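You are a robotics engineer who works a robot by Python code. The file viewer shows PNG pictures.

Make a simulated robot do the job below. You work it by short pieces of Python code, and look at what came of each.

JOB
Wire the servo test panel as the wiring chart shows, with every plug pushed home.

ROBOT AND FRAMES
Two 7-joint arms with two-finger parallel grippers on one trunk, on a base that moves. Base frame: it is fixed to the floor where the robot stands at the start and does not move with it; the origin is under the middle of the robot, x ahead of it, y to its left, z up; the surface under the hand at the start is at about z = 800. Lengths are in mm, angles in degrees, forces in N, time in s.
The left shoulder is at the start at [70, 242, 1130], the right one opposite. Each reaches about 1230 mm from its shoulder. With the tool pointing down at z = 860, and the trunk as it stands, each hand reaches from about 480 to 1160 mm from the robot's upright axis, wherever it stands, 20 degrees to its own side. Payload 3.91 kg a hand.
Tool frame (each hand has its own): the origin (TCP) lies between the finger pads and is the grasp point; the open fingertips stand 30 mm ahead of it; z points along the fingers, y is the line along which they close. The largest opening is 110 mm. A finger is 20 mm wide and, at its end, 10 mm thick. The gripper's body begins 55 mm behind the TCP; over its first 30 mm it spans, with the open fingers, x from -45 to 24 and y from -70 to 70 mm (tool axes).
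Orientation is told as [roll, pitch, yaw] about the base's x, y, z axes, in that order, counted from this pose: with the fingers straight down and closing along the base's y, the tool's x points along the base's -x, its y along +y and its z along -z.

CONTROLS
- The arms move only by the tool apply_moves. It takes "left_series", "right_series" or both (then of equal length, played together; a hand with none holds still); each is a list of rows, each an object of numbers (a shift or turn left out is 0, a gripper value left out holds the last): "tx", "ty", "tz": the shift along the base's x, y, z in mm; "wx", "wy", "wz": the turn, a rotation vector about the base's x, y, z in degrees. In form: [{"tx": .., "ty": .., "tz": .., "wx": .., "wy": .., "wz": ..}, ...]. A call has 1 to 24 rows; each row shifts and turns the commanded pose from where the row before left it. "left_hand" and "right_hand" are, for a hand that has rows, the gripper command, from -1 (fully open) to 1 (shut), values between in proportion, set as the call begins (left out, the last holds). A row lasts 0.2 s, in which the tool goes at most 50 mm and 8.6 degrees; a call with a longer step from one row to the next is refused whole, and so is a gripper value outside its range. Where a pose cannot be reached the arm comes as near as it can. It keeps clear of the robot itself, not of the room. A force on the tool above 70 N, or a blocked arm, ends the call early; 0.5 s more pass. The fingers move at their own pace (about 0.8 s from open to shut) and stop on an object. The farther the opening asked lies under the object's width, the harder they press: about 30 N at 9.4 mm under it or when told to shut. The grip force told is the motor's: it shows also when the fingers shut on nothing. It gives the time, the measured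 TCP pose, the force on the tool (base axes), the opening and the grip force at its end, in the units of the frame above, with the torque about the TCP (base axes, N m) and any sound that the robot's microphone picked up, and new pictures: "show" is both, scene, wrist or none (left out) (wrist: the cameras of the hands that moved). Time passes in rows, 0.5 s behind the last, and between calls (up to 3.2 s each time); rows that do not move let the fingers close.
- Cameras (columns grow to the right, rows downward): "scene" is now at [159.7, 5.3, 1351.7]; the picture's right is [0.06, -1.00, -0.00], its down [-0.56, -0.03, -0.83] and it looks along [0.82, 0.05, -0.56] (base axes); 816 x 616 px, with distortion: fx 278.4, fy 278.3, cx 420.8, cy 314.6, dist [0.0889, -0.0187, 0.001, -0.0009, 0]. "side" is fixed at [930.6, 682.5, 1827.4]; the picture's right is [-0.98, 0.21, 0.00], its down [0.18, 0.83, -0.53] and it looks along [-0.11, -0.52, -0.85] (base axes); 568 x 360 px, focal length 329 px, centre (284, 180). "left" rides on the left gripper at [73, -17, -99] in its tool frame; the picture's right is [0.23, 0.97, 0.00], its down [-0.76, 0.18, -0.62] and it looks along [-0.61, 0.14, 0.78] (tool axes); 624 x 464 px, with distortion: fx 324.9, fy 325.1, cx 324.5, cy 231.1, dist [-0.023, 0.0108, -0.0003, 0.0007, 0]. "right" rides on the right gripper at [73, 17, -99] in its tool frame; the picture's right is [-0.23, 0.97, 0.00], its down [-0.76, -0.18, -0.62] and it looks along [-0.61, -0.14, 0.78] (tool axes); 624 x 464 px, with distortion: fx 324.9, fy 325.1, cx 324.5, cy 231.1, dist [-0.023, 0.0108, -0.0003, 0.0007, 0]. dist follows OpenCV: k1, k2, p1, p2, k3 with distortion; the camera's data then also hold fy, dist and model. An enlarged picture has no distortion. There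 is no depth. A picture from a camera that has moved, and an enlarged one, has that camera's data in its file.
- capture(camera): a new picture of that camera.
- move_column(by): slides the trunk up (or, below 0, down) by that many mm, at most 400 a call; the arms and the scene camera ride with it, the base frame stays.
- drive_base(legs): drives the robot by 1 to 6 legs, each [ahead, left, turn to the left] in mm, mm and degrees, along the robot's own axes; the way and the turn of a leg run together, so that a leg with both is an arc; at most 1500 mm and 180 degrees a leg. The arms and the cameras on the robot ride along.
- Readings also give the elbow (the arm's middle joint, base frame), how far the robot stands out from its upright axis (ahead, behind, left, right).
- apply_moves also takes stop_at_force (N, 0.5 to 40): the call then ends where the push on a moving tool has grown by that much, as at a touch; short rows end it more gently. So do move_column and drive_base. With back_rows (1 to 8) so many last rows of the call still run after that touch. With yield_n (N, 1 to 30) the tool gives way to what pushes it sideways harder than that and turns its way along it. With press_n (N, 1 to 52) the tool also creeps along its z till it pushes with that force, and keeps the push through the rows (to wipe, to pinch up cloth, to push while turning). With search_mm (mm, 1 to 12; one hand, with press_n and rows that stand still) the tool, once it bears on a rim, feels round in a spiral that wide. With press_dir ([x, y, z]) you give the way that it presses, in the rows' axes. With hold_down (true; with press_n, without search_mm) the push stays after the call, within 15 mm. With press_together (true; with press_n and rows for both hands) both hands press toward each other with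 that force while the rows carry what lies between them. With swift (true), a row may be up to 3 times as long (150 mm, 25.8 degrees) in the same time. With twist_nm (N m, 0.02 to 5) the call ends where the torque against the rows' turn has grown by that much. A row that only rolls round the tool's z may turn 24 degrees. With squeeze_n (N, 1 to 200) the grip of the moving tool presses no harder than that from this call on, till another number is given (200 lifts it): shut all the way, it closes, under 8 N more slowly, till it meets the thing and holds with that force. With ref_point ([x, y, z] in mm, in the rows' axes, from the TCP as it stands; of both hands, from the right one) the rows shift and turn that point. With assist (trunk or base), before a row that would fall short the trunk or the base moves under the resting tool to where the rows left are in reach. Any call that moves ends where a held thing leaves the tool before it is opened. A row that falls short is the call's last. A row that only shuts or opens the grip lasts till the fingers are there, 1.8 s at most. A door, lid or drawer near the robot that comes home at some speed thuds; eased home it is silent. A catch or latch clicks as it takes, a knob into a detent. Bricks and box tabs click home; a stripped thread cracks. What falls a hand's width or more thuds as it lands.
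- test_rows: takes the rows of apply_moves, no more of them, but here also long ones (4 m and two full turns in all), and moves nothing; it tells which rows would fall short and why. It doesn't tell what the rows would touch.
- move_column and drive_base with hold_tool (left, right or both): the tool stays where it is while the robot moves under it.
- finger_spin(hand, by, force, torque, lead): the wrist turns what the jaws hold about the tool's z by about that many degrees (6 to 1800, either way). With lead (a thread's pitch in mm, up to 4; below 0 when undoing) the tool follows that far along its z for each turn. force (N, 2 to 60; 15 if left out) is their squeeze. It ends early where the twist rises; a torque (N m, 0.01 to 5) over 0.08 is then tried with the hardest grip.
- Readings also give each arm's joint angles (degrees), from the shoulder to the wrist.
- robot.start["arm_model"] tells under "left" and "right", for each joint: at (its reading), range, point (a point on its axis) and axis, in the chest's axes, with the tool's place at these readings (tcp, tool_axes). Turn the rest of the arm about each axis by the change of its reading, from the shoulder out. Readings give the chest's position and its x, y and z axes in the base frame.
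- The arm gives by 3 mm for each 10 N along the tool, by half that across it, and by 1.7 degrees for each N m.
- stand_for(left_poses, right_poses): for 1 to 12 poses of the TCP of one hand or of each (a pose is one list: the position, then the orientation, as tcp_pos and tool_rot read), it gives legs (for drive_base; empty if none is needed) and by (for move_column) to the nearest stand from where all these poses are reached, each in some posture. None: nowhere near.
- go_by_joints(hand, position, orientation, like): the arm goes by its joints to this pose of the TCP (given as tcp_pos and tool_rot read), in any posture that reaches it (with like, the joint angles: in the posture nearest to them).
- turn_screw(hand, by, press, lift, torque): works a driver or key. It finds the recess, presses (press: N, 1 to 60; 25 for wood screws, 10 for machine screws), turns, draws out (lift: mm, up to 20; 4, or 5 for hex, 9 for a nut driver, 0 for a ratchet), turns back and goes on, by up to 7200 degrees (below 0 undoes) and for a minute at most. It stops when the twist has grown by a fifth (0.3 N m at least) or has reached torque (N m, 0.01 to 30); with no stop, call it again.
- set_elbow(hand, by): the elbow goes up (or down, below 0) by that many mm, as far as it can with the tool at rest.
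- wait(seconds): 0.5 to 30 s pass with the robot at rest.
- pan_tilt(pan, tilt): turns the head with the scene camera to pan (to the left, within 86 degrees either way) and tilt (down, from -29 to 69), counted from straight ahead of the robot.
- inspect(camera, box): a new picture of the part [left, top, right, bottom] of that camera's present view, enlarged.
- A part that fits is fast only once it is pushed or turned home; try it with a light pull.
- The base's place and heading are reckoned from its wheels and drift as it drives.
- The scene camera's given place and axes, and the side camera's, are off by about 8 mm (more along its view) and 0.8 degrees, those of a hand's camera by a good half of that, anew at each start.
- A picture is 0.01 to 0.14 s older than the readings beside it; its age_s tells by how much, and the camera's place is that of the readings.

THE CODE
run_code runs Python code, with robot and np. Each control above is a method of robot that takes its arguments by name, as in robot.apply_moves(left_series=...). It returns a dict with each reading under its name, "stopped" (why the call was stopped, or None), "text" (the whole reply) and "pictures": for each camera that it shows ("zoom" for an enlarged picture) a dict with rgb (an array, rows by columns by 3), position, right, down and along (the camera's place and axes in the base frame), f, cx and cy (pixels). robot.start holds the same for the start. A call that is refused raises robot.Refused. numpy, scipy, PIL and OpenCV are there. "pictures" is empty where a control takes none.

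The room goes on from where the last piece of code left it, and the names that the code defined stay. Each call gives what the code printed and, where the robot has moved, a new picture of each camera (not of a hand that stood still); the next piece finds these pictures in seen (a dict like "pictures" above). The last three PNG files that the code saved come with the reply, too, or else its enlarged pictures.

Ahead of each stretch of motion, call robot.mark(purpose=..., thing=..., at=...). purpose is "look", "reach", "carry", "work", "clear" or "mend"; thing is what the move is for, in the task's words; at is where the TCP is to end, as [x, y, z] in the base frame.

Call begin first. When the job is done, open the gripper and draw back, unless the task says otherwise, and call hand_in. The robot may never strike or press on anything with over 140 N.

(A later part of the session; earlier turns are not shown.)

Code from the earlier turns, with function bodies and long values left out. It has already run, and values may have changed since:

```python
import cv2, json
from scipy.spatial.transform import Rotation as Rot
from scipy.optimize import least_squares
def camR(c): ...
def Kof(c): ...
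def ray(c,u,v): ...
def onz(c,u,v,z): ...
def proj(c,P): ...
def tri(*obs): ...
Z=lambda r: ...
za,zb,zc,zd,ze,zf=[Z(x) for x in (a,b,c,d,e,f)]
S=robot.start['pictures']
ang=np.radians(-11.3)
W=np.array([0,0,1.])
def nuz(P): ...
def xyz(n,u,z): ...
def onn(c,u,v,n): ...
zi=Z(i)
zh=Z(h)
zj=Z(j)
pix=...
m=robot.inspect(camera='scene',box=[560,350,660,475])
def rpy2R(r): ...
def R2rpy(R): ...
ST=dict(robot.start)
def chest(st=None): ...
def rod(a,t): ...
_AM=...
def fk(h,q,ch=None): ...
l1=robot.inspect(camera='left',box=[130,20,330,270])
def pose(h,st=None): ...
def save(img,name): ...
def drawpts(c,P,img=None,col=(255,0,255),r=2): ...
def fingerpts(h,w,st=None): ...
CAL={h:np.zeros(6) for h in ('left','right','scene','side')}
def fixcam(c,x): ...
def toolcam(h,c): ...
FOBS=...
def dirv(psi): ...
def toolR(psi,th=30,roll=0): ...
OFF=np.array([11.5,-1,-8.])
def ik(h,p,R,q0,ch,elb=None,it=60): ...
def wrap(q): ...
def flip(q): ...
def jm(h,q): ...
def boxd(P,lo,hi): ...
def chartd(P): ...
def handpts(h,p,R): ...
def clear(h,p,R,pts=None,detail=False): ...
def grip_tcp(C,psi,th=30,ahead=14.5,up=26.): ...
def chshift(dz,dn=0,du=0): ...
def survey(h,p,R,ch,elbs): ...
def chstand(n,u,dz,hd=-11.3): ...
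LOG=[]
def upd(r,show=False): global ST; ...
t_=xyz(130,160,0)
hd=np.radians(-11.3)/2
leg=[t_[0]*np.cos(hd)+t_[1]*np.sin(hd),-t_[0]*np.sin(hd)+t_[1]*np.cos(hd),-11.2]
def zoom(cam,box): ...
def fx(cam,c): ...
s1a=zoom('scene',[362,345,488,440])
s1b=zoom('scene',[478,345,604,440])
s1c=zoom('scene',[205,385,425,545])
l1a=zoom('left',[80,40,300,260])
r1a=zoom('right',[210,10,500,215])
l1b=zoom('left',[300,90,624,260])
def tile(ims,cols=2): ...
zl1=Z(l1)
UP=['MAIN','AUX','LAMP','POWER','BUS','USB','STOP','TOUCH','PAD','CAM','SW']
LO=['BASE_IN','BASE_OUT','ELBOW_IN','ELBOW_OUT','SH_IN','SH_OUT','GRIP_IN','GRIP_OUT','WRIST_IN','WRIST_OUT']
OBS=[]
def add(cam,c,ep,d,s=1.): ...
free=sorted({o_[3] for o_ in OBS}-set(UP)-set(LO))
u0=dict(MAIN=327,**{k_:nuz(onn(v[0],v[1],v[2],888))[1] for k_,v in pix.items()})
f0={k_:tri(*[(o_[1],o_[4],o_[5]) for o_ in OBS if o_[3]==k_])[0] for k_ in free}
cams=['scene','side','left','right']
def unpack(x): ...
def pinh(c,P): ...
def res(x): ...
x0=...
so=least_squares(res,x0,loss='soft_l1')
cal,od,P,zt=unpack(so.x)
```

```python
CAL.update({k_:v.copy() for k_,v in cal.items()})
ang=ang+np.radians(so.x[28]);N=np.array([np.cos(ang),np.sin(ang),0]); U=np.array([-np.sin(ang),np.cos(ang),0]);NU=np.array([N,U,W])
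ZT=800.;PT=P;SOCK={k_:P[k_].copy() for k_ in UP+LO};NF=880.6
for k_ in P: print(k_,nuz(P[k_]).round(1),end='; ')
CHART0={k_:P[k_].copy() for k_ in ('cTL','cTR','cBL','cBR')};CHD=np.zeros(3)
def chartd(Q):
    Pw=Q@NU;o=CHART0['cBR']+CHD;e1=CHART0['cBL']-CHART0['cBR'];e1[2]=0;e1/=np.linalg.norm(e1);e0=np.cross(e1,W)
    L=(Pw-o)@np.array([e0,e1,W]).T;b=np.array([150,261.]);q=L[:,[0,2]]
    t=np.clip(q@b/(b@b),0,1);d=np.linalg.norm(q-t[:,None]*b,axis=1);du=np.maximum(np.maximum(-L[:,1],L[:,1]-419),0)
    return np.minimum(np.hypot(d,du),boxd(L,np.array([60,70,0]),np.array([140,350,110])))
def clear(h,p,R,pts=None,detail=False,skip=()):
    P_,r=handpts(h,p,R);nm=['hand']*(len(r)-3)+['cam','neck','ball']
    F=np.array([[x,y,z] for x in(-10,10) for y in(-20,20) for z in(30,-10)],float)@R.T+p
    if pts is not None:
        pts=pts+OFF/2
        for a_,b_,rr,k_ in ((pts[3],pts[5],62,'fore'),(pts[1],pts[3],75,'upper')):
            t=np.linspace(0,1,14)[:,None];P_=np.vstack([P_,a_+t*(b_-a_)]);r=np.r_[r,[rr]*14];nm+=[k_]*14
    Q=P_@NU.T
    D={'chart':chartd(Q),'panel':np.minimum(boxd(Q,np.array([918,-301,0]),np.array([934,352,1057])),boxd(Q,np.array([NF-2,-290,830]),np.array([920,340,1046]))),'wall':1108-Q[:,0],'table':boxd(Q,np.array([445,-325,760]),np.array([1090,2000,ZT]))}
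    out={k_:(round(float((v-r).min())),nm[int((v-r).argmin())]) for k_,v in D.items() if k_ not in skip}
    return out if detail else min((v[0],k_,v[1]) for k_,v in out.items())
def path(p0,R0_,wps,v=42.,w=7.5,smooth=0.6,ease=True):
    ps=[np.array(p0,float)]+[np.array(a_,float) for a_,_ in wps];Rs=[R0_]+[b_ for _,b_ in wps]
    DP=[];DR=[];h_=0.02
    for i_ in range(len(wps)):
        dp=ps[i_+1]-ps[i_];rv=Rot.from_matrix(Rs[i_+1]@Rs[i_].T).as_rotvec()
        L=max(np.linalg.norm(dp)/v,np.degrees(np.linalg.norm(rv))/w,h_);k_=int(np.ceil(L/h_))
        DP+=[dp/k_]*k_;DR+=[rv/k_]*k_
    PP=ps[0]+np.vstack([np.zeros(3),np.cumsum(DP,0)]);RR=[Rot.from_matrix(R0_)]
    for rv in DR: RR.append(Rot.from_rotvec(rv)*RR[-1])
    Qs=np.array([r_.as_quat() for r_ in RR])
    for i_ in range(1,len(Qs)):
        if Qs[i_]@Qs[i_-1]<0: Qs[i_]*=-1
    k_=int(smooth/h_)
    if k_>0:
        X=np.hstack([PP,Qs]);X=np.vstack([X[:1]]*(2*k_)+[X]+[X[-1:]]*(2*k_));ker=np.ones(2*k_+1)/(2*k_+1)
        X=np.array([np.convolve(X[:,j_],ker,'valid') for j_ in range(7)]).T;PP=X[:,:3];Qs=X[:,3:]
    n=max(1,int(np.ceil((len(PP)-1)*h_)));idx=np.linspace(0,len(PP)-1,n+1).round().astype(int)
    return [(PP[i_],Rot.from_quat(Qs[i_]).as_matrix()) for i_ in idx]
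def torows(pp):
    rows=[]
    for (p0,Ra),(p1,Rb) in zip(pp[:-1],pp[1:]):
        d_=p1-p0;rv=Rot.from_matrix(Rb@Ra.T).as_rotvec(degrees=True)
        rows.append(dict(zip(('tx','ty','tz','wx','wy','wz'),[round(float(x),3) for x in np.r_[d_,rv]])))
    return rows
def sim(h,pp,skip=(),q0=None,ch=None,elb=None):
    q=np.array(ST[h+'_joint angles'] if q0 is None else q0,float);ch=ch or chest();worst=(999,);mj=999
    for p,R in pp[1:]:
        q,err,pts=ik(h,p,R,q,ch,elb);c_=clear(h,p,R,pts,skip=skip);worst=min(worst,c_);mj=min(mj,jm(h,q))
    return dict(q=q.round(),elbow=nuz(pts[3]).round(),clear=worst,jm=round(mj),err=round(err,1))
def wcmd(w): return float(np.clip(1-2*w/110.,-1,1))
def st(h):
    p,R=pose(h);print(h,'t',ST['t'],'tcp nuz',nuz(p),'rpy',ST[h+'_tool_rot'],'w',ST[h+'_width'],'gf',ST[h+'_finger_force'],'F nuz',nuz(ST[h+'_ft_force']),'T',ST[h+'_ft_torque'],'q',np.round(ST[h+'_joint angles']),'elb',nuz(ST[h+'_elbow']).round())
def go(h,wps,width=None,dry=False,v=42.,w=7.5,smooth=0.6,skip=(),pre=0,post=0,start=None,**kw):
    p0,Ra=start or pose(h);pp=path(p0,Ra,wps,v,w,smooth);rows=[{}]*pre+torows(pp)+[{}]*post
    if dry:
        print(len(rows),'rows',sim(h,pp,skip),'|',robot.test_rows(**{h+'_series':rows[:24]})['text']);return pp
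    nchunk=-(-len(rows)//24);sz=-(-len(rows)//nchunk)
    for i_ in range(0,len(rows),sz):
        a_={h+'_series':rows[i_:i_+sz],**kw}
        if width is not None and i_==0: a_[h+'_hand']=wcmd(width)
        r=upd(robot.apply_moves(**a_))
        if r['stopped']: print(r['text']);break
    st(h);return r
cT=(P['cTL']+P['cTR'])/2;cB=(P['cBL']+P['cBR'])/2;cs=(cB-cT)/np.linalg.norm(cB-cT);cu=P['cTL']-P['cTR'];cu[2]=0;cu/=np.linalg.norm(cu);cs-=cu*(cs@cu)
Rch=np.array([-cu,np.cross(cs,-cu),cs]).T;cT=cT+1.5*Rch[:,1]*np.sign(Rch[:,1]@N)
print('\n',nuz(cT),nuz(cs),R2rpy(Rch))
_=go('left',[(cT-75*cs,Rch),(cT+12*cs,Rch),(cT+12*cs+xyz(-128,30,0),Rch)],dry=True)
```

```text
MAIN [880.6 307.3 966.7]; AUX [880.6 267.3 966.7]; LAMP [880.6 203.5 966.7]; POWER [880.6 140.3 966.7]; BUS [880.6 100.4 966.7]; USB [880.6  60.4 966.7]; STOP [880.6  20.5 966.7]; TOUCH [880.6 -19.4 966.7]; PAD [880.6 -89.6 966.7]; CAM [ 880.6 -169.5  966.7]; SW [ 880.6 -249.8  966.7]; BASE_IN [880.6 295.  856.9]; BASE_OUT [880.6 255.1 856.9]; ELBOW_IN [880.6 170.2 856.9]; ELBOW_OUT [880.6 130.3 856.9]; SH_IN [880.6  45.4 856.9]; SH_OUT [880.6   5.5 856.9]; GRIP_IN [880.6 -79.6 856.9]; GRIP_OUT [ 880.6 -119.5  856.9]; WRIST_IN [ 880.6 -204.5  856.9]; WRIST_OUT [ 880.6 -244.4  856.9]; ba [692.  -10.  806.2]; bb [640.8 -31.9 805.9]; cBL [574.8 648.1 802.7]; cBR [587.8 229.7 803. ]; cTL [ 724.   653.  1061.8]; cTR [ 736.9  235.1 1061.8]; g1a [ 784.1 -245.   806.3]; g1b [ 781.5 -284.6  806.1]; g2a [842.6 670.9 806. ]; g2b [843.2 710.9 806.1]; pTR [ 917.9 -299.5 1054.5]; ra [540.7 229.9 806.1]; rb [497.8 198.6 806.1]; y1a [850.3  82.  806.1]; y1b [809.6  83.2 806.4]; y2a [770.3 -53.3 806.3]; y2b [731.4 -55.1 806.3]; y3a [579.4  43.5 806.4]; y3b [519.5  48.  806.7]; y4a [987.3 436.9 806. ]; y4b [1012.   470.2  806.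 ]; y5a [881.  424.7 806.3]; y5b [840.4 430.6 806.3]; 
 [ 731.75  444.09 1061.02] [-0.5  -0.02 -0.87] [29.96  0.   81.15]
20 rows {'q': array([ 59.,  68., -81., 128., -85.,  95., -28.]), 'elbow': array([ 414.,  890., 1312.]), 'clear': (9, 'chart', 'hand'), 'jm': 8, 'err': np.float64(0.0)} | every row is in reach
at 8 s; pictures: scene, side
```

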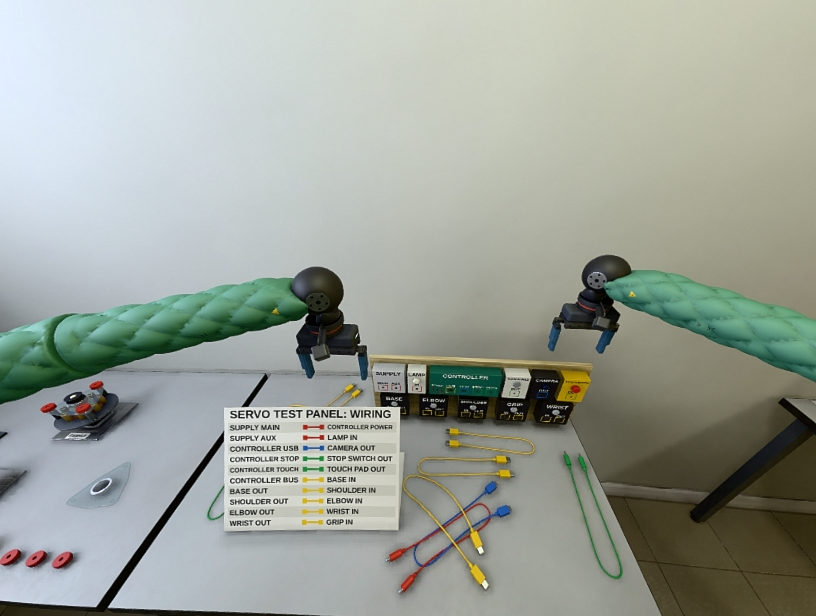

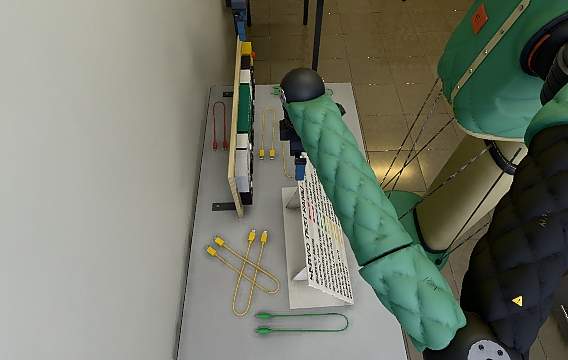

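```python
robot.mark(purpose='reach',thing='wiring chart',at=(cT+12*cs).tolist())
r=go('left',[(cT-85*cs,Rch),(cT-45*cs,Rch)],width=45)
c_=fx('left',robot.capture(camera='left')['pictures']['left'])
img=drawpts(c_,[cT+cu*t for t in range(-200,200,20)]);save(img,'a.png')
```

```text
left t 11.8 tcp nuz [ 753.63  446.3  1103.4 ] rpy [30.0, 0.0, 81.3] w 44.9 gf 0.0 F nuz [0.  0.  0.1] T [-0.01, 0.03, -0.01] q [ 69.  57. -81. 111. -79. 102. -32.] elb [ 514.  835. 1318.]
at 12 s; pictures: scene, left, side, a.png
```

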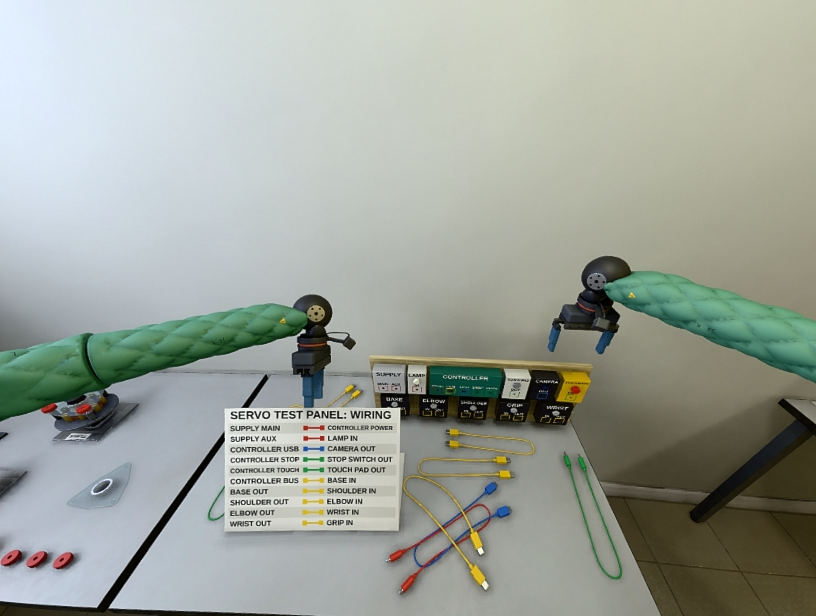

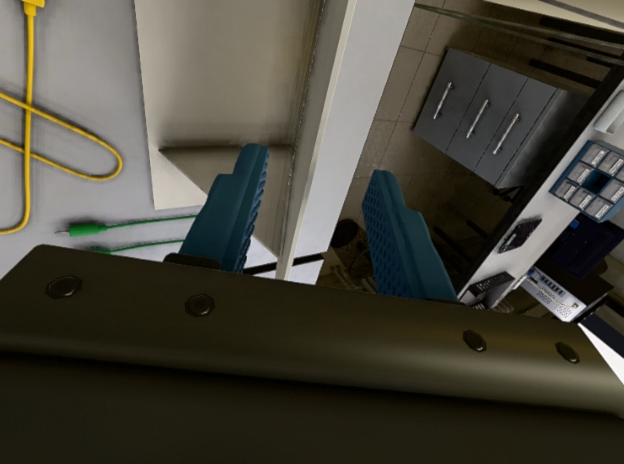

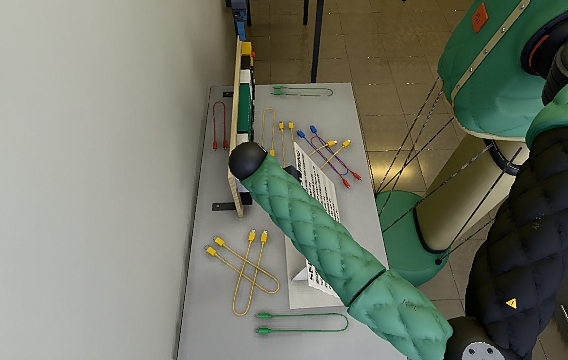

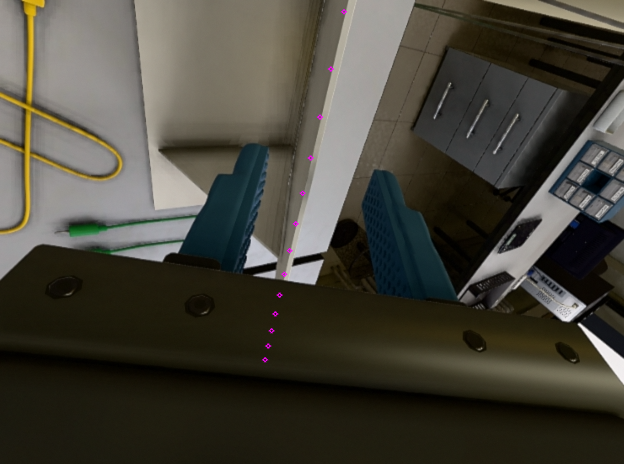

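```python
pch=cT+12*cs+1.7*Rch[:,1]
r=go('left',[(pch,Rch)],v=20)
r=upd(robot.apply_moves(left_series=[{}],left_hand=1.0));st('left')
robot.mark(purpose='carry',thing='wiring chart',at=(pch+xyz(-128,30,0)).tolist())
r=upd(robot.apply_moves(left_series=[dict(tz=1.5),dict(tz=1.5),{},{}],stop_at_force=20));st('left');print(r['text'])
```

```text
left t 13.2 tcp nuz [ 721.98  446.37 1049.  ] rpy [30.0, 0.2, 81.3] w 44.9 gf 0.0 F nuz [0.04 0.31 0.1 ] T [-0.02, 0.02, -0.01] q [ 66.  58. -84. 113. -82.  98. -32.] elb [ 502.  837. 1304.]
left t 14.3 tcp nuz [ 721.7   446.21 1048.6 ] rpy [29.9, -0.1, 80.8] w 2.7 gf 29.9 F nuz [-0.09  0.49 -0.9 ] T [0.14, -0.06, -0.04] q [ 66.  58. -84. 113. -83.  98. -33.] elb [ 501.  835. 1304.]
left t 15.7 tcp nuz [ 721.33  444.92 1051.3 ] rpy [29.9, 0.2, 80.8] w 2.7 gf 29.6 F nuz [-0.42 -0.49 -2.4 ] T [-0.01, -0.16, 0.02] q [ 66.  58. -84. 113. -82.  98. -32.] elb [ 503.  836. 1306.]
t: 15.7
left_tcp_pos: [791.0, 304.3, 1051.3]
left_tool_rot: [29.9, 0.2, 80.8]
left_ft_force: [-0.5, -0.4, -2.4]
left_mean force: [-0.16, 0.01, -3.24]
left_ft_torque: [-0.01, -0.16, 0.02]
left_width: 2.7
left_finger_force: 29.6
left_joint angles: [66.0, 57.7, -83.7, 112.8, -82.5, 98.0, -32.5]
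left_elbow: [648.2, 729.3, 1306.0]
right_tcp_pos: [840.3, -380.3, 1163.9]
right_tool_rot: [0.0, 0.1, -11.2]
right_ft_force: [-0.5, 0.7, 0.2]
right_mean force: [0.3, 0.32, 0.17]
right_ft_torque: [-0.02, 0.01, 0.02]
right_width: 110.2
right_finger_force: 0.1
right_joint angles: [70.5, 58.6, -71.9, 103.6, -99.7, 93.3, -136.9]
right_elbow: [387.2, -610.9, 1333.3]
left joints allow a turn about the tool's z of: [140.0, -200.0]
trunk travel left (down, up): [-875.0, 65.0]
robot x, y, heading: [159.8, 132.2, -11.2]
stands out: [827.0, 270.0, 766.0, 778.0]
chest position: [172.4, 131.6, 1429.4]
chest axes: [[0.9809, -0.1943, -0.0091], [0.1944, 0.9809, 0.0002], [0.0089, -0.002, 1.0]]
head pan, tilt: [3.6, 33.7]
at 16 s; pictures: scene, left, side
```

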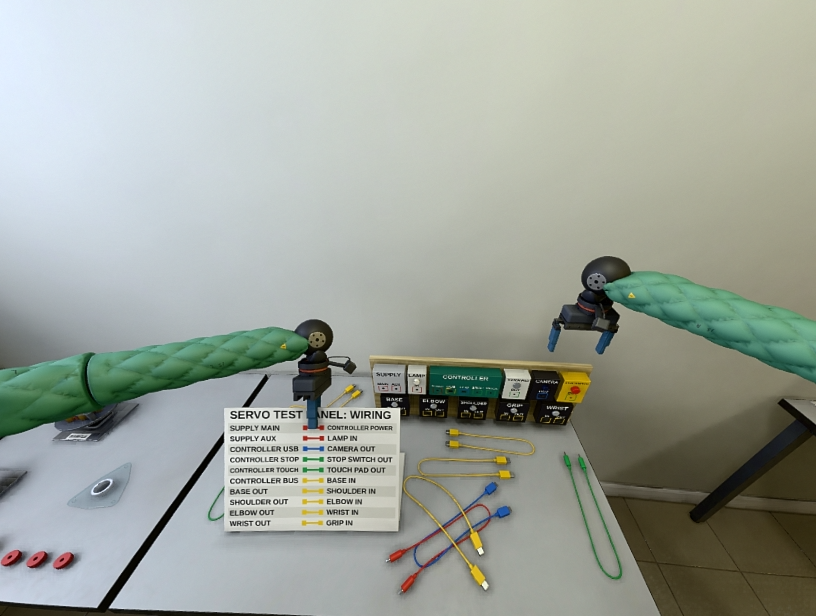

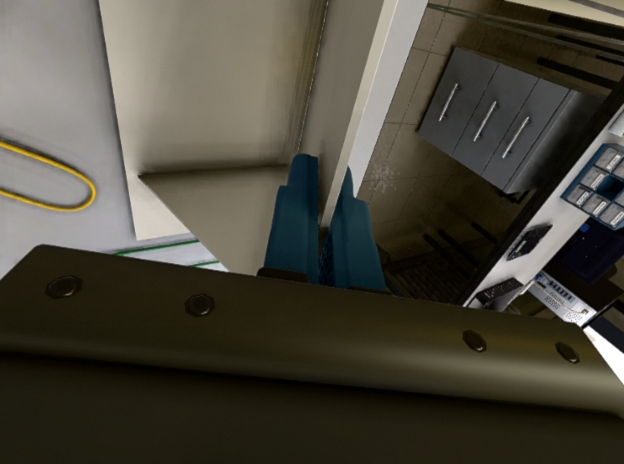

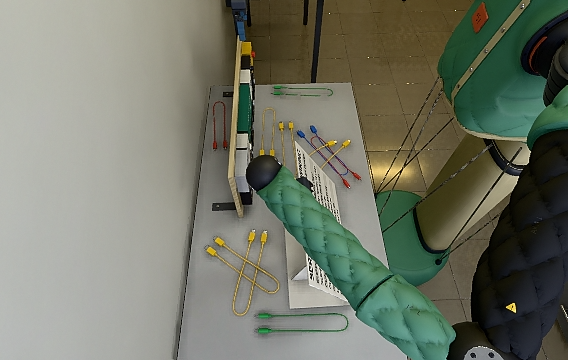

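```python
def topview(c,n0,n1,u0,u1,z,s=2.,grid=20,label=True):
    # image: up = +n, left = +u
    nn=np.arange(n1,n0,-1/s);uu=np.arange(u1,u0,-1/s)
    G=nn[:,None,None]*N+uu[None,:,None]*U+W*z
    q=(G-c['position'])@camR(c)
    if c.get('dist') is not None:
        x=q[...,0]/q[...,2];y=q[...,1]/q[...,2];k1,k2,p1,p2,k3=c['dist'];r2=x*x+y*y;f_=1+k1*r2+k2*r2*r2
        mx=c['cx']+c['f']*(x*f_+2*p1*x*y+p2*(r2+2*x*x));my=c['cy']+c['fy']*(y*f_+p1*(r2+2*y*y)+2*p2*x*y)
    else: mx=c['cx']+c['f']*q[...,0]/q[...,2];my=c['cy']+c['f']*q[...,1]/q[...,2]
    mx[q[...,2]<=0]=-10
    img=cv2.remap(c['rgb'],mx.astype('f4'),my.astype('f4'),cv2.INTER_CUBIC)
    if grid:
        for n_g in range(int(np.ceil(n0/grid))*grid,int(n1)+1,grid):
            y=int(round((n1-n_g)*s))
            if label: cv2.putText(img,str(n_g),(2,y+4),0,.4,(255,0,255),1,cv2.LINE_AA)
            for u_g in range(int(np.ceil(u0/grid))*grid,int(u1)+1,grid): cv2.circle(img,(int(round((u1-u_g)*s)),y),1,(255,0,255),-1)
        for k_,u_g in enumerate(range(int(np.ceil(u0/grid))*grid,int(u1)+1,grid)):
            if label: cv2.putText(img,str(u_g),(int((u1-u_g)*s)-14,12+12*(k_%2)),0,.4,(255,0,255),1,cv2.LINE_AA)
    return img
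LAST={}
def zoomon(cam,pts,pad=4):
    c_=fx(cam,robot.capture(camera=cam)['pictures'][cam]);uv=proj(c_,pts);H,Wd=c_['rgb'].shape[:2]
    lo=np.maximum(uv.min(0)-pad,0);hi=np.minimum(uv.max(0)+pad,[Wd,H])
    return fx(cam,zoom(cam,[lo[0],lo[1],hi[0],hi[1]]))
def top(cam,n0,n1,u0,u1,z=806,s=2.,grid=20):
    c_=zoomon(cam,[xyz(a_,b_,z) for a_ in(n0,(n0+n1)/2,n1) for b_ in(u0,(u0+u1)/2,u1)]);LAST[cam]=c_
    return topview(c_,n0,n1,u0,u1,z,s,grid)
save(tile([top('scene',430,700,560,830,802,2.5),top('scene',430,700,100,370,806,2.5)]),'a.png')
```

```text
tile cell 675 675
at 16 s; pictures: a.png
```

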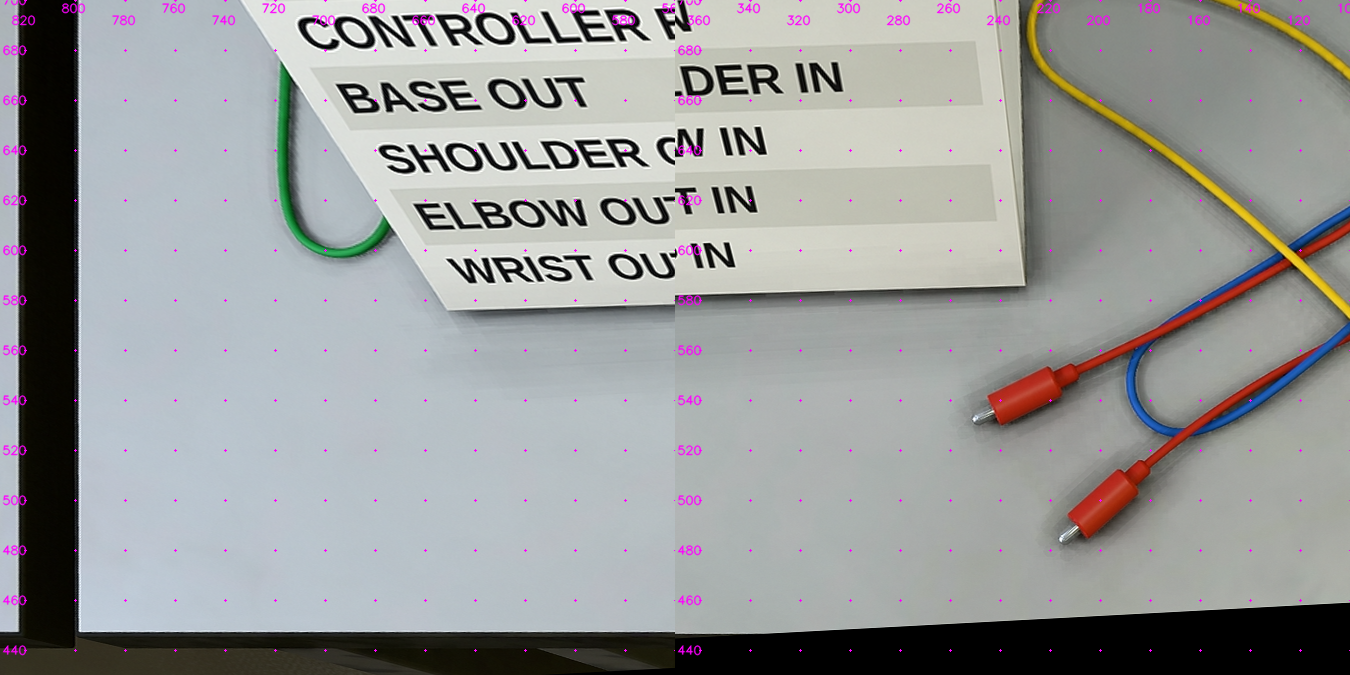

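```python
p0,Ra=pose('left');CH_GRIP=(pch.copy(),Rch.copy())
Rz=rod(W,np.radians(-2.8));cBRn=Rz@(CHART0['cBR']-p0)+p0
d1=xyz(548,256,0)-cBRn;d1[2]=0;d2=xyz(453,256,0)-cBRn;d2[2]=0
print(nuz(d1),nuz(d2))
r=go('left',[(p0+d1,Rz@Ra),(p0+d2,Rz@Ra)],v=20,smooth=.7)
print(r['left_ft_force'])
CH_GRIP2=(pose('left')[0]-W*2.7,Rz@Ra)
r=upd(robot.apply_moves(left_series=[dict(tz=-2.7),{}]));st('left')
# gripper body outline, from the start picture
ct=fixcam(toolcam('left',S['left']),CAL['left']);print('rail corner',[onz(ct,38,245,z_) for z_ in(-55,)],onz(ct,575,321,-55))
p,R=pose('left',robot.start);cj=fx('scene',zj)
for nm,uv,x_ in [('rail L',(331,447),24),('rail R',(527,451),24),('box L',(316,365),24),('box R',(522,410),24),('boxtop',(420,352),24),('cam',(343,312),95),('cam',(372,387),85),('cam',(418,378),85),('cam',(398,306),95),('ball top',(340,29),0),('ball R',(474,180),0),('ball L',(275,95),0)]:
    o_,d_=ray(cj,*uv);o_=R.T@(o_-p);d_=R.T@d_;X=o_+d_*(x_-o_[0])/d_[0];c0=np.array([0,0,-190.]);print(nm,X,np.linalg.norm(np.cross(c0-o_,d_)) if 'ball' in nm else '')
```

```text
[-29.41  19.55   0.  ] [-124.41   19.55    0.  ]
left t 17.6 tcp nuz [ 597.43  465.94 1053.1 ] rpy [30.0, 0.1, 78.3] w 2.7 gf 29.5 F nuz [-0.09 -0.63 -3.5 ] T [0.01, -0.15, 0.0] q [ 62.  67. -84. 128. -86.  95. -30.] elb [ 423.  885. 1318.]
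[-0.2, -0.6, -3.5]
left t 18.2 tcp nuz [ 597.21  463.86 1049.8 ] rpy [30.0, 0.0, 78.3] w 2.7 gf 29.5 F nuz [-0.06 -0.22 -2.8 ] T [-0.08, -0.17, 0.02] q [ 61.  67. -84. 128. -86.  95. -30.] elb [ 427.  883. 1313.]
rail corner [array([ 21.97, -54.86, -55.  ])] [ 23.43  53.39 -55.  ]
rail L [ 24.    58.2  -53.54] 
rail R [ 24.   -57.46 -52.76] 
box L [ 24.    51.79 -95.7 ] 
box R [ 24.   -58.68 -74.22] 
boxtop [  24.     -8.34 -102.22] 
cam [  95.    -13.64 -123.8 ] 
cam [ 85.   -11.54 -93.17] 
cam [ 85.   -34.91 -97.11] 
cam [  95.    -38.92 -126.06] 
ball top [   0.      5.26 -231.2 ] 40.35584227187145
ball R [   0.    -45.36 -176.16] 44.10706728038555
ball L [   0.     45.44 -208.9 ] 42.06752600928446
at 18 s; pictures: scene, left, side
```

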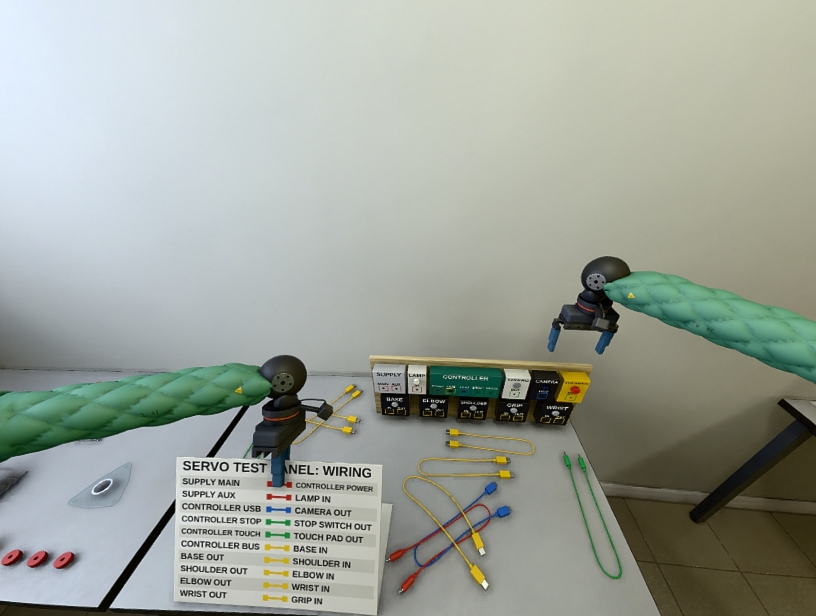

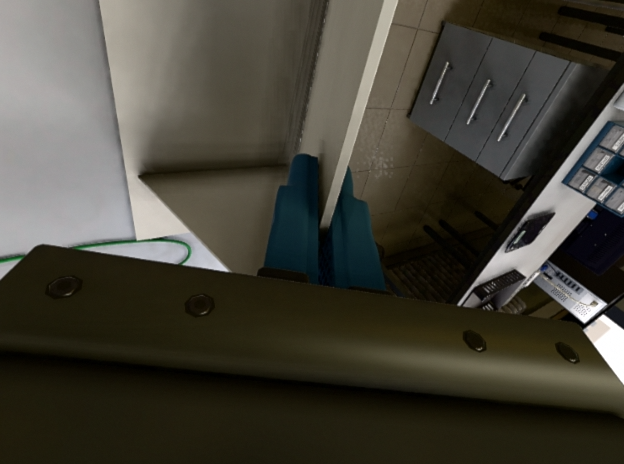

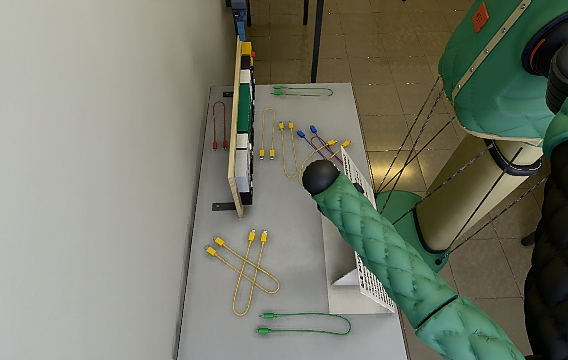

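```python
CHART_HOME={k_:v.copy() for k_,v in CHART0.items()}
CHART0={k_:Rz@(v-p0)+p0+d2 for k_,v in CHART_HOME.items()}
def handpts(h,p,R):
    s=-1 if h=='left' else 1
    L=[[x,y,z,0] for x in (-45,-10,24) for y in (-60,-30,0,30,60) for z in (-55,-80,-104)]+[[88,s*24,-110,25],[0,0,-130,36],[0,0,-190,47]]
    L=np.array(L,float);return L[:,:3]@R.T+p,L[:,3]
save(top('scene',700,880,-170,220,813,3.5),'a.png')
p0,Ra=pose('left');C=xyz(807,83,806.5)
pg=grip_tcp(C,90)
_=go('left',[(p0-70*Ra[:,2],Ra),(xyz(740,250,1120),toolR(90,15,8)),(xyz(780,75,1010),toolR(90)),(pg+W*55,toolR(90)),(pg,toolR(90))],dry=True)
```

```text
18 rows {'q': array([  64.,    7., -104.,   80., -118.,  100.,   -9.]), 'elbow': array([ 689.,  427., 1185.]), 'clear': (12, 'panel', 'hand'), 'jm': 3, 'err': np.float64(0.0)} | every row is in reach
at 18 s; pictures: scene, side, a.png
```

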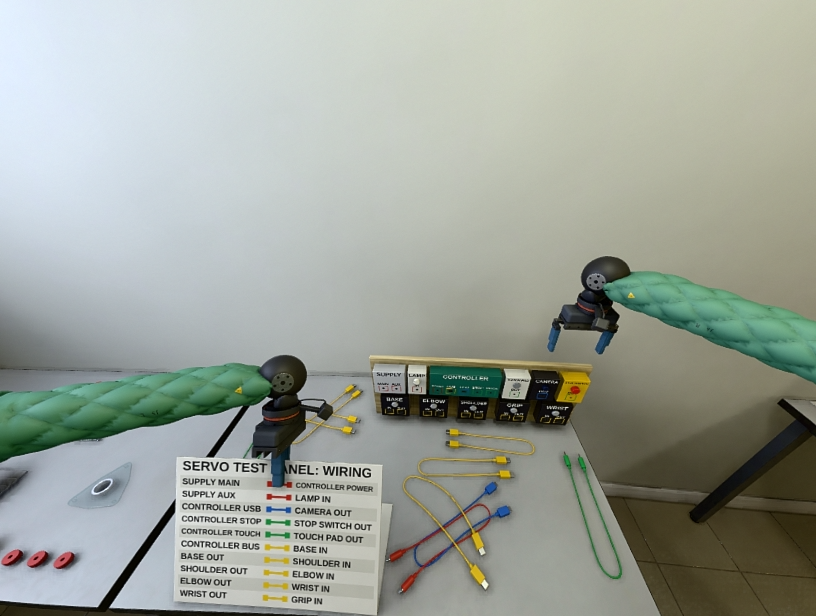

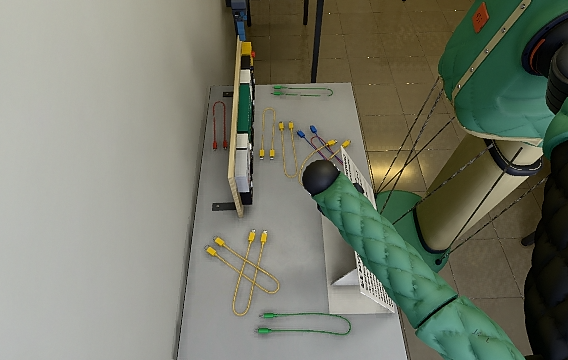

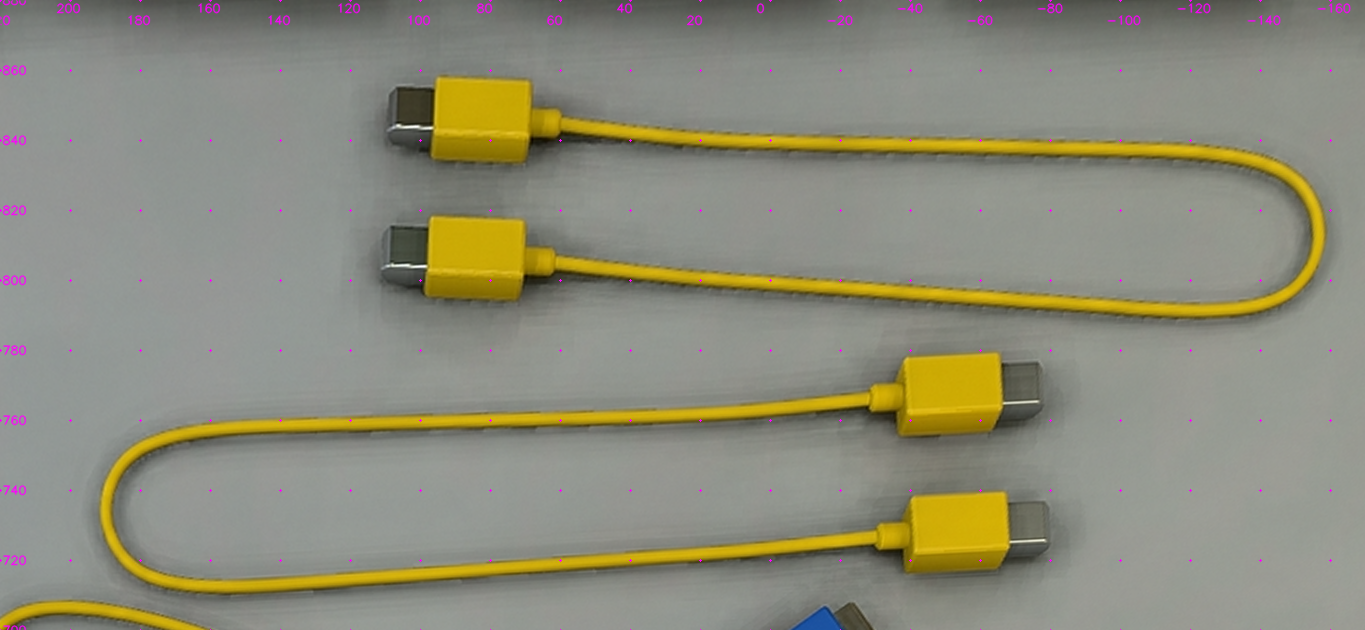

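```python
from scipy.optimize import minimize
from scipy.spatial import ConvexHull
from scipy.ndimage import map_coordinates, gaussian_filter
DIM={'y':(27.,16.,12.),'b':(27.,17.,10.),'r':(26.,13.,13.),'g':(26.,13.,13.)}
def colmap(rgb,k):
    x=rgb.astype('f4')+6;r_,g_,b_=x[...,0],x[...,1],x[...,2];s=r_+g_+b_
    m={'y':(np.minimum(r_,g_*1.15)-b_)/s*2.4,'r':(r_-np.maximum(g_,b_))/s*2.2,'g':(g_-np.maximum(r_,b_))/s*3.2,'b':(b_-np.maximum(r_,g_*1.05))/s*3.2}[k]
    return np.clip((m-.15)/.55,0,1)
def bodypts(k,dim=None):
    L,Wd,H=dim or DIM[k]
    if k in 'yb':
        e=1.0;return np.array([[a_*(L/2-e*(j_!=0)*.6),b_*(Wd/2-e*(j_!=1)*.6),c_*(H/2-e*(j_!=2)*.6)] for a_ in(-1,1) for b_ in(-1,1) for c_ in(-1,1) for j_ in range(3)])
    t=np.linspace(0,2*np.pi,24,endpoint=False);return np.array([[a_*(L/2-e),(Wd/2-.8+e)*np.cos(x),(Wd/2-.8+e)*np.sin(x)] for a_ in(-1,1) for e in(0,.8) for x in t])
def plugR(psi,pitch=0,roll=0):
    d=dirv(psi);B=np.array([d,np.cross(W,d),W]).T;return B@rod([0,1,0],np.radians(-pitch))@rod([1,0,0],np.radians(roll))
def pj(c,P_):
    if c.get('dist') is not None: return proj(c,P_)
    q=(np.atleast_2d(P_)-c['position'])@camR(c);return np.array([c['cx'],c['cy']])+c['f']*q[:,:2]/q[:,2:]
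def hull(c,C,R,B):
    uv=pj(c,B@R.T+C);return uv[ConvexHull(uv).vertices]
def edgescore(M,H,d):
    E=np.roll(H,-1,0)-H;l=np.linalg.norm(E,axis=1);cs_=np.r_[0,np.cumsum(l)];s=(np.arange(120)+.5)/120*cs_[-1]
    i_=np.clip(np.searchsorted(cs_,s)-1,0,len(l)-1);p=H[i_]+E[i_]*((s-cs_[i_])/l[i_])[:,None];nr=np.c_[E[i_,1],-E[i_,0]]/l[i_,None]
    a_=p-d*nr;b_=p+d*nr
    return float(np.mean(map_coordinates(M,[a_[:,1]-.5,a_[:,0]-.5],order=1)-map_coordinates(M,[b_[:,1]-.5,b_[:,0]-.5],order=1)))
def fitplug(cs,k,n,u,psi,freez=False,freedim=False,roll=0,freeroll=False,freepitch=False,z=None,pitch=0,name='fit.png',quiet=False):
    cs=cs if isinstance(cs,list) else [cs];z0=z or ZT+(DIM[k][2] if roll==0 else DIM[k][1])/2
    Ms=[colmap(c_['rgb'],k) for c_ in cs];sc=[c_['f']/((xyz(n,u,z0)-c_['position'])@c_['along']) for c_ in cs]
    full=np.array([n,u,psi,z0,*DIM[k],roll,pitch],float);idx=[0,1,2]+[3]*freez+[4,5,6]*freedim+[7]*freeroll+[8]*freepitch;step=np.array([1,1,3,1,1,1,1,6,4.])
    def unp(x): f_=full.copy();f_[idx]=x;return xyz(f_[0],f_[1],f_[3]),plugR(f_[2],f_[8],f_[7]),bodypts(k,tuple(f_[4:7])),f_
    x=full[idx]
    for sg in (2.5,1.,.35):
        Mg=[gaussian_filter(M,sg*s_) for M,s_ in zip(Ms,sc)]
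        def cost(x):
            C,R,B,_=unp(x);return -np.mean([edgescore(M,hull(c_,C,R,B),sg*s_*1.2) for M,c_,s_ in zip(Mg,cs,sc)])
        ii=[j_ for j_,a_ in enumerate(idx) if sg<2 or a_ not in(4,5,6)]
        def c2(y): xx=x.copy();xx[ii]=y;return cost(xx)
        so_=minimize(c2,x[ii],method='Nelder-Mead',options=dict(initial_simplex=np.vstack([x[ii],x[ii]+np.diag(step[idx][ii]*sg)]),xatol=.02,fatol=1e-5,maxiter=900));x[ii]=so_.x
    C,R,B,f_=unp(x);ims=[]
    for c_ in cs:
        img=c_['rgb'].copy();cv2.polylines(img,[((hull(c_,C,R,B)-.5)*8).astype(np.int32)],True,(255,0,255),1,cv2.LINE_AA,3)
        ax=pj(c_,np.array([C+R[:,0]*t for t in(f_[4]/2+12,f_[4]/2+20)]));cv2.polylines(img,[((ax-.5)*8).astype(np.int32)],False,(0,255,255),1,cv2.LINE_AA,3);ims.append(img)
    if name: save(np.hstack([i_[:min(j_.shape[0] for j_ in ims)] for i_ in ims]),name)
    if not quiet: print('plug',k,'n,u,psi,z',f_[:4].round(1),'dim',f_[4:7].round(1),'roll,pitch',f_[7:].round(1),'score',round(-so_.fun,2))
    return dict(C=C,psi=f_[2],n=f_[0],u=f_[1],z=f_[3],R=R,dim=f_[4:7],ims=ims,roll=f_[7],pitch=f_[8])
def around(cam,n,u,z=806,r=32): return zoomon(cam,[xyz(n+a_,u+b_,z+c_) for a_ in(-r,r) for b_ in(-r,r) for c_ in (-6,6)],0)
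o1=fitplug([around('scene',810,84),fx('scene',zd)][:1],'y',810,84,88,name='a.png')
o_=fitplug([fx('scene',zh),around('scene',519,48)],'y',519,48,-135,freedim=True,freez=True,name='b.png')
def sim(h,pp,skip=(),q0=None,ch=None,elb=None):
    q=np.array(ST[h+'_joint angles'] if q0 is None else q0,float);ch=ch or chest();worst={};mj=(999,)
    for i_,(p,R) in enumerate(pp[1:]):
        q,err,pts=ik(h,p,R,q,ch,elb)
        for k_,v in clear(h,p,R,pts,True,skip).items(): worst[k_]=min(worst.get(k_,(9999,)),v+(i_,))
        rg=_AM[h]['rg'];m_=np.minimum(q-rg[:,0],rg[:,1]-q);mj=min(mj,(round(m_.min()),int(m_.argmin())+1,i_))
    return dict(q=q.round().tolist(),elbow=nuz(pts[3]).round().tolist(),clear={k_:v for k_,v in worst.items() if v[0]<70},jm=mj,err=round(float(err),1))
pi_=grip_tcp(SOCK['WRIST_IN']-N*13.5,0)
_=go('left',[(p0-70*Ra[:,2],Ra),(xyz(740,250,1120),toolR(90,15,8)),(xyz(780,75,1010),toolR(90)),(pg+W*55,toolR(90)),(pg,toolR(90)),(pg+xyz(-15,0,50),toolR(90)),(pi_-N*50,toolR(0)),(pi_,toolR(0))],dry=True)
```

```text
plug y n,u,psi,z [810.8  83.7  87.7 806. ] dim [27. 16. 12.] roll,pitch [0. 0.] score 0.39
plug y n,u,psi,z [ 521.1   47.5 -136.1  802.9] dim [27.9 18.9  5. ] roll,pitch [0. 0.] score 0.46
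33 rows {'q': [74.0, -13.0, -116.0, 70.0, -130.0, 68.0, -78.0], 'elbow': [699.0, 242.0, 1274.0], 'clear': {'chart': (55, 'hand', 0), 'panel': (12, 'hand', 16)}, 'jm': (3, 6, 12), 'err': 0.0} | every row is in reach
at 18 s; pictures: scene, side, a.png, b.png
```

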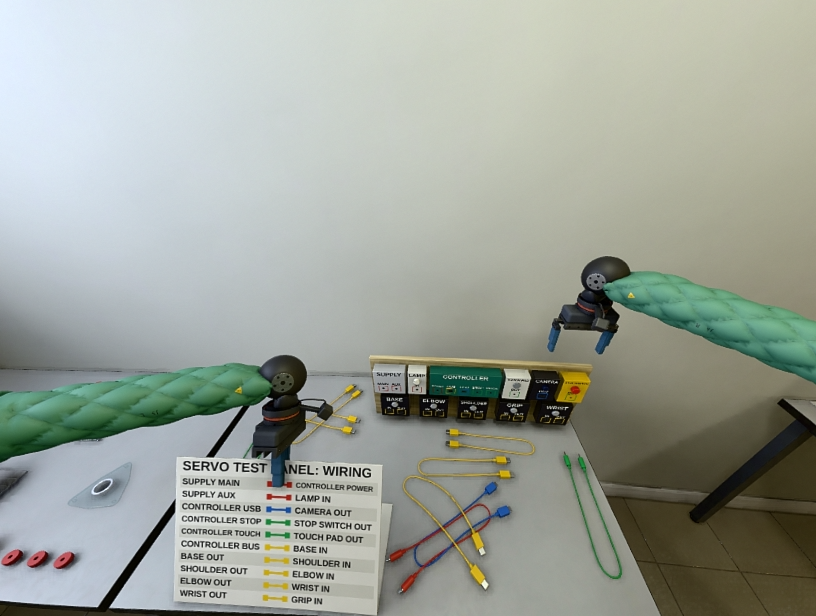

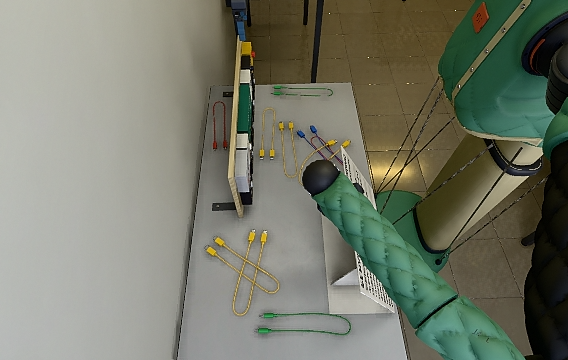

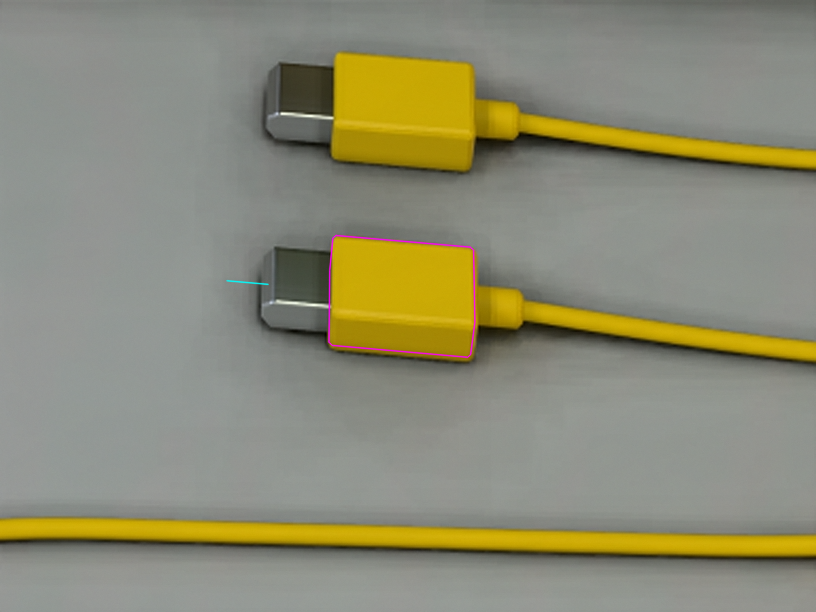

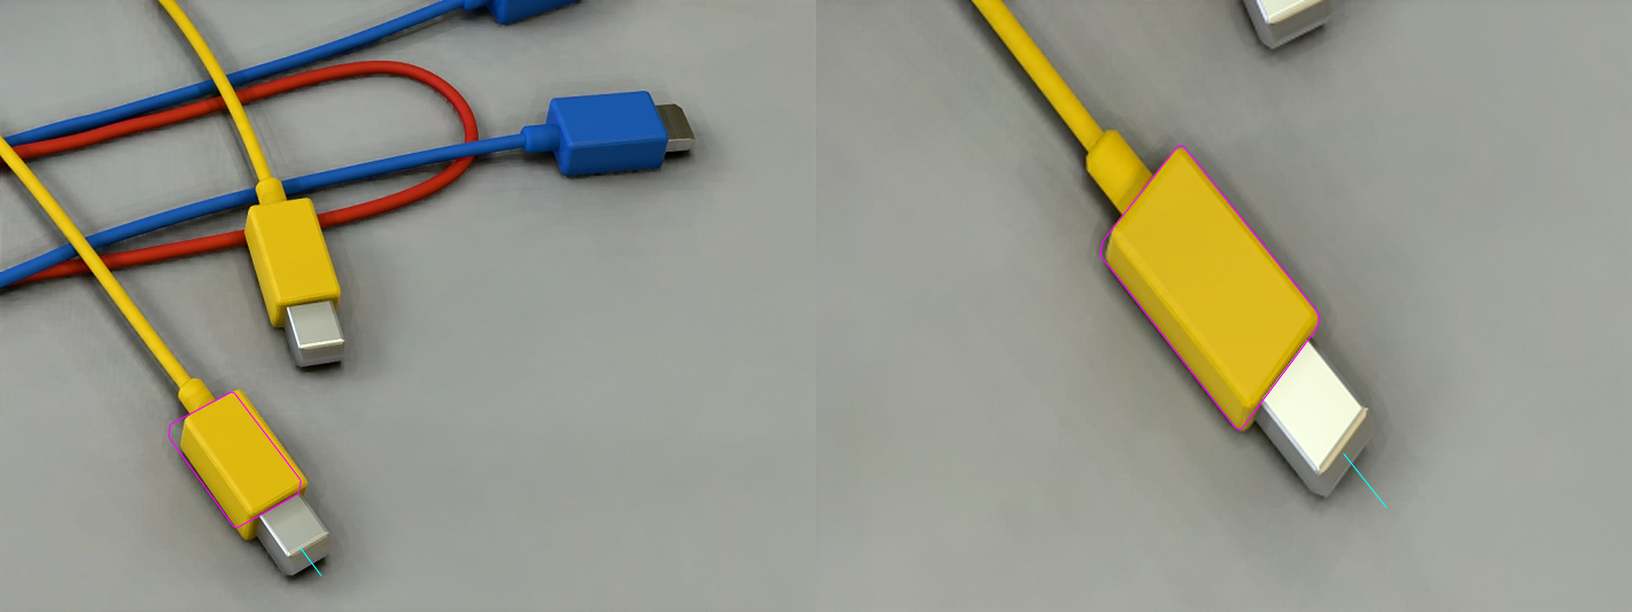

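```python
robot.mark(purpose='clear',thing='wiring chart',at=(p0-70*Ra[:,2]).tolist())
r=upd(robot.apply_moves(left_series=[dict(tz=-1.2),{}],left_hand=wcmd(32)));st('left')
pg=grip_tcp(xyz(808,83.7,806.5),88)
robot.mark(purpose='reach',thing='yellow lead plug',at=pg.tolist())
p0,Ra=pose('left')
r=go('left',[(p0-75*Ra[:,2],Ra),(xyz(740,250,1120),toolR(90,15,8)),(xyz(780,72,1000),toolR(88)),(pg+W*40,toolR(88))])
```

```text
left t 18.9 tcp nuz [ 597.19  465.08 1048.6 ] rpy [30.0, 0.1, 78.3] w 32.1 gf 0.1 F nuz [ 0.02 -0.1  -0.6 ] T [-0.02, 0.0, -0.01] q [ 63.  67. -86. 128. -86.  94. -30.] elb [ 428.  885. 1319.]
left t 23.1 tcp nuz [807.96  67.22 872.3 ] rpy [-0.1, -30.3, 77.3] w 32.1 gf 0.0 F nuz [0.18 0.14 0.  ] T [0.01, 0.01, -0.01] q [  75.    5. -114.   84. -108.   94.   -6.] elb [ 722.  418. 1274.]
at 23 s; pictures: scene, left, side
```

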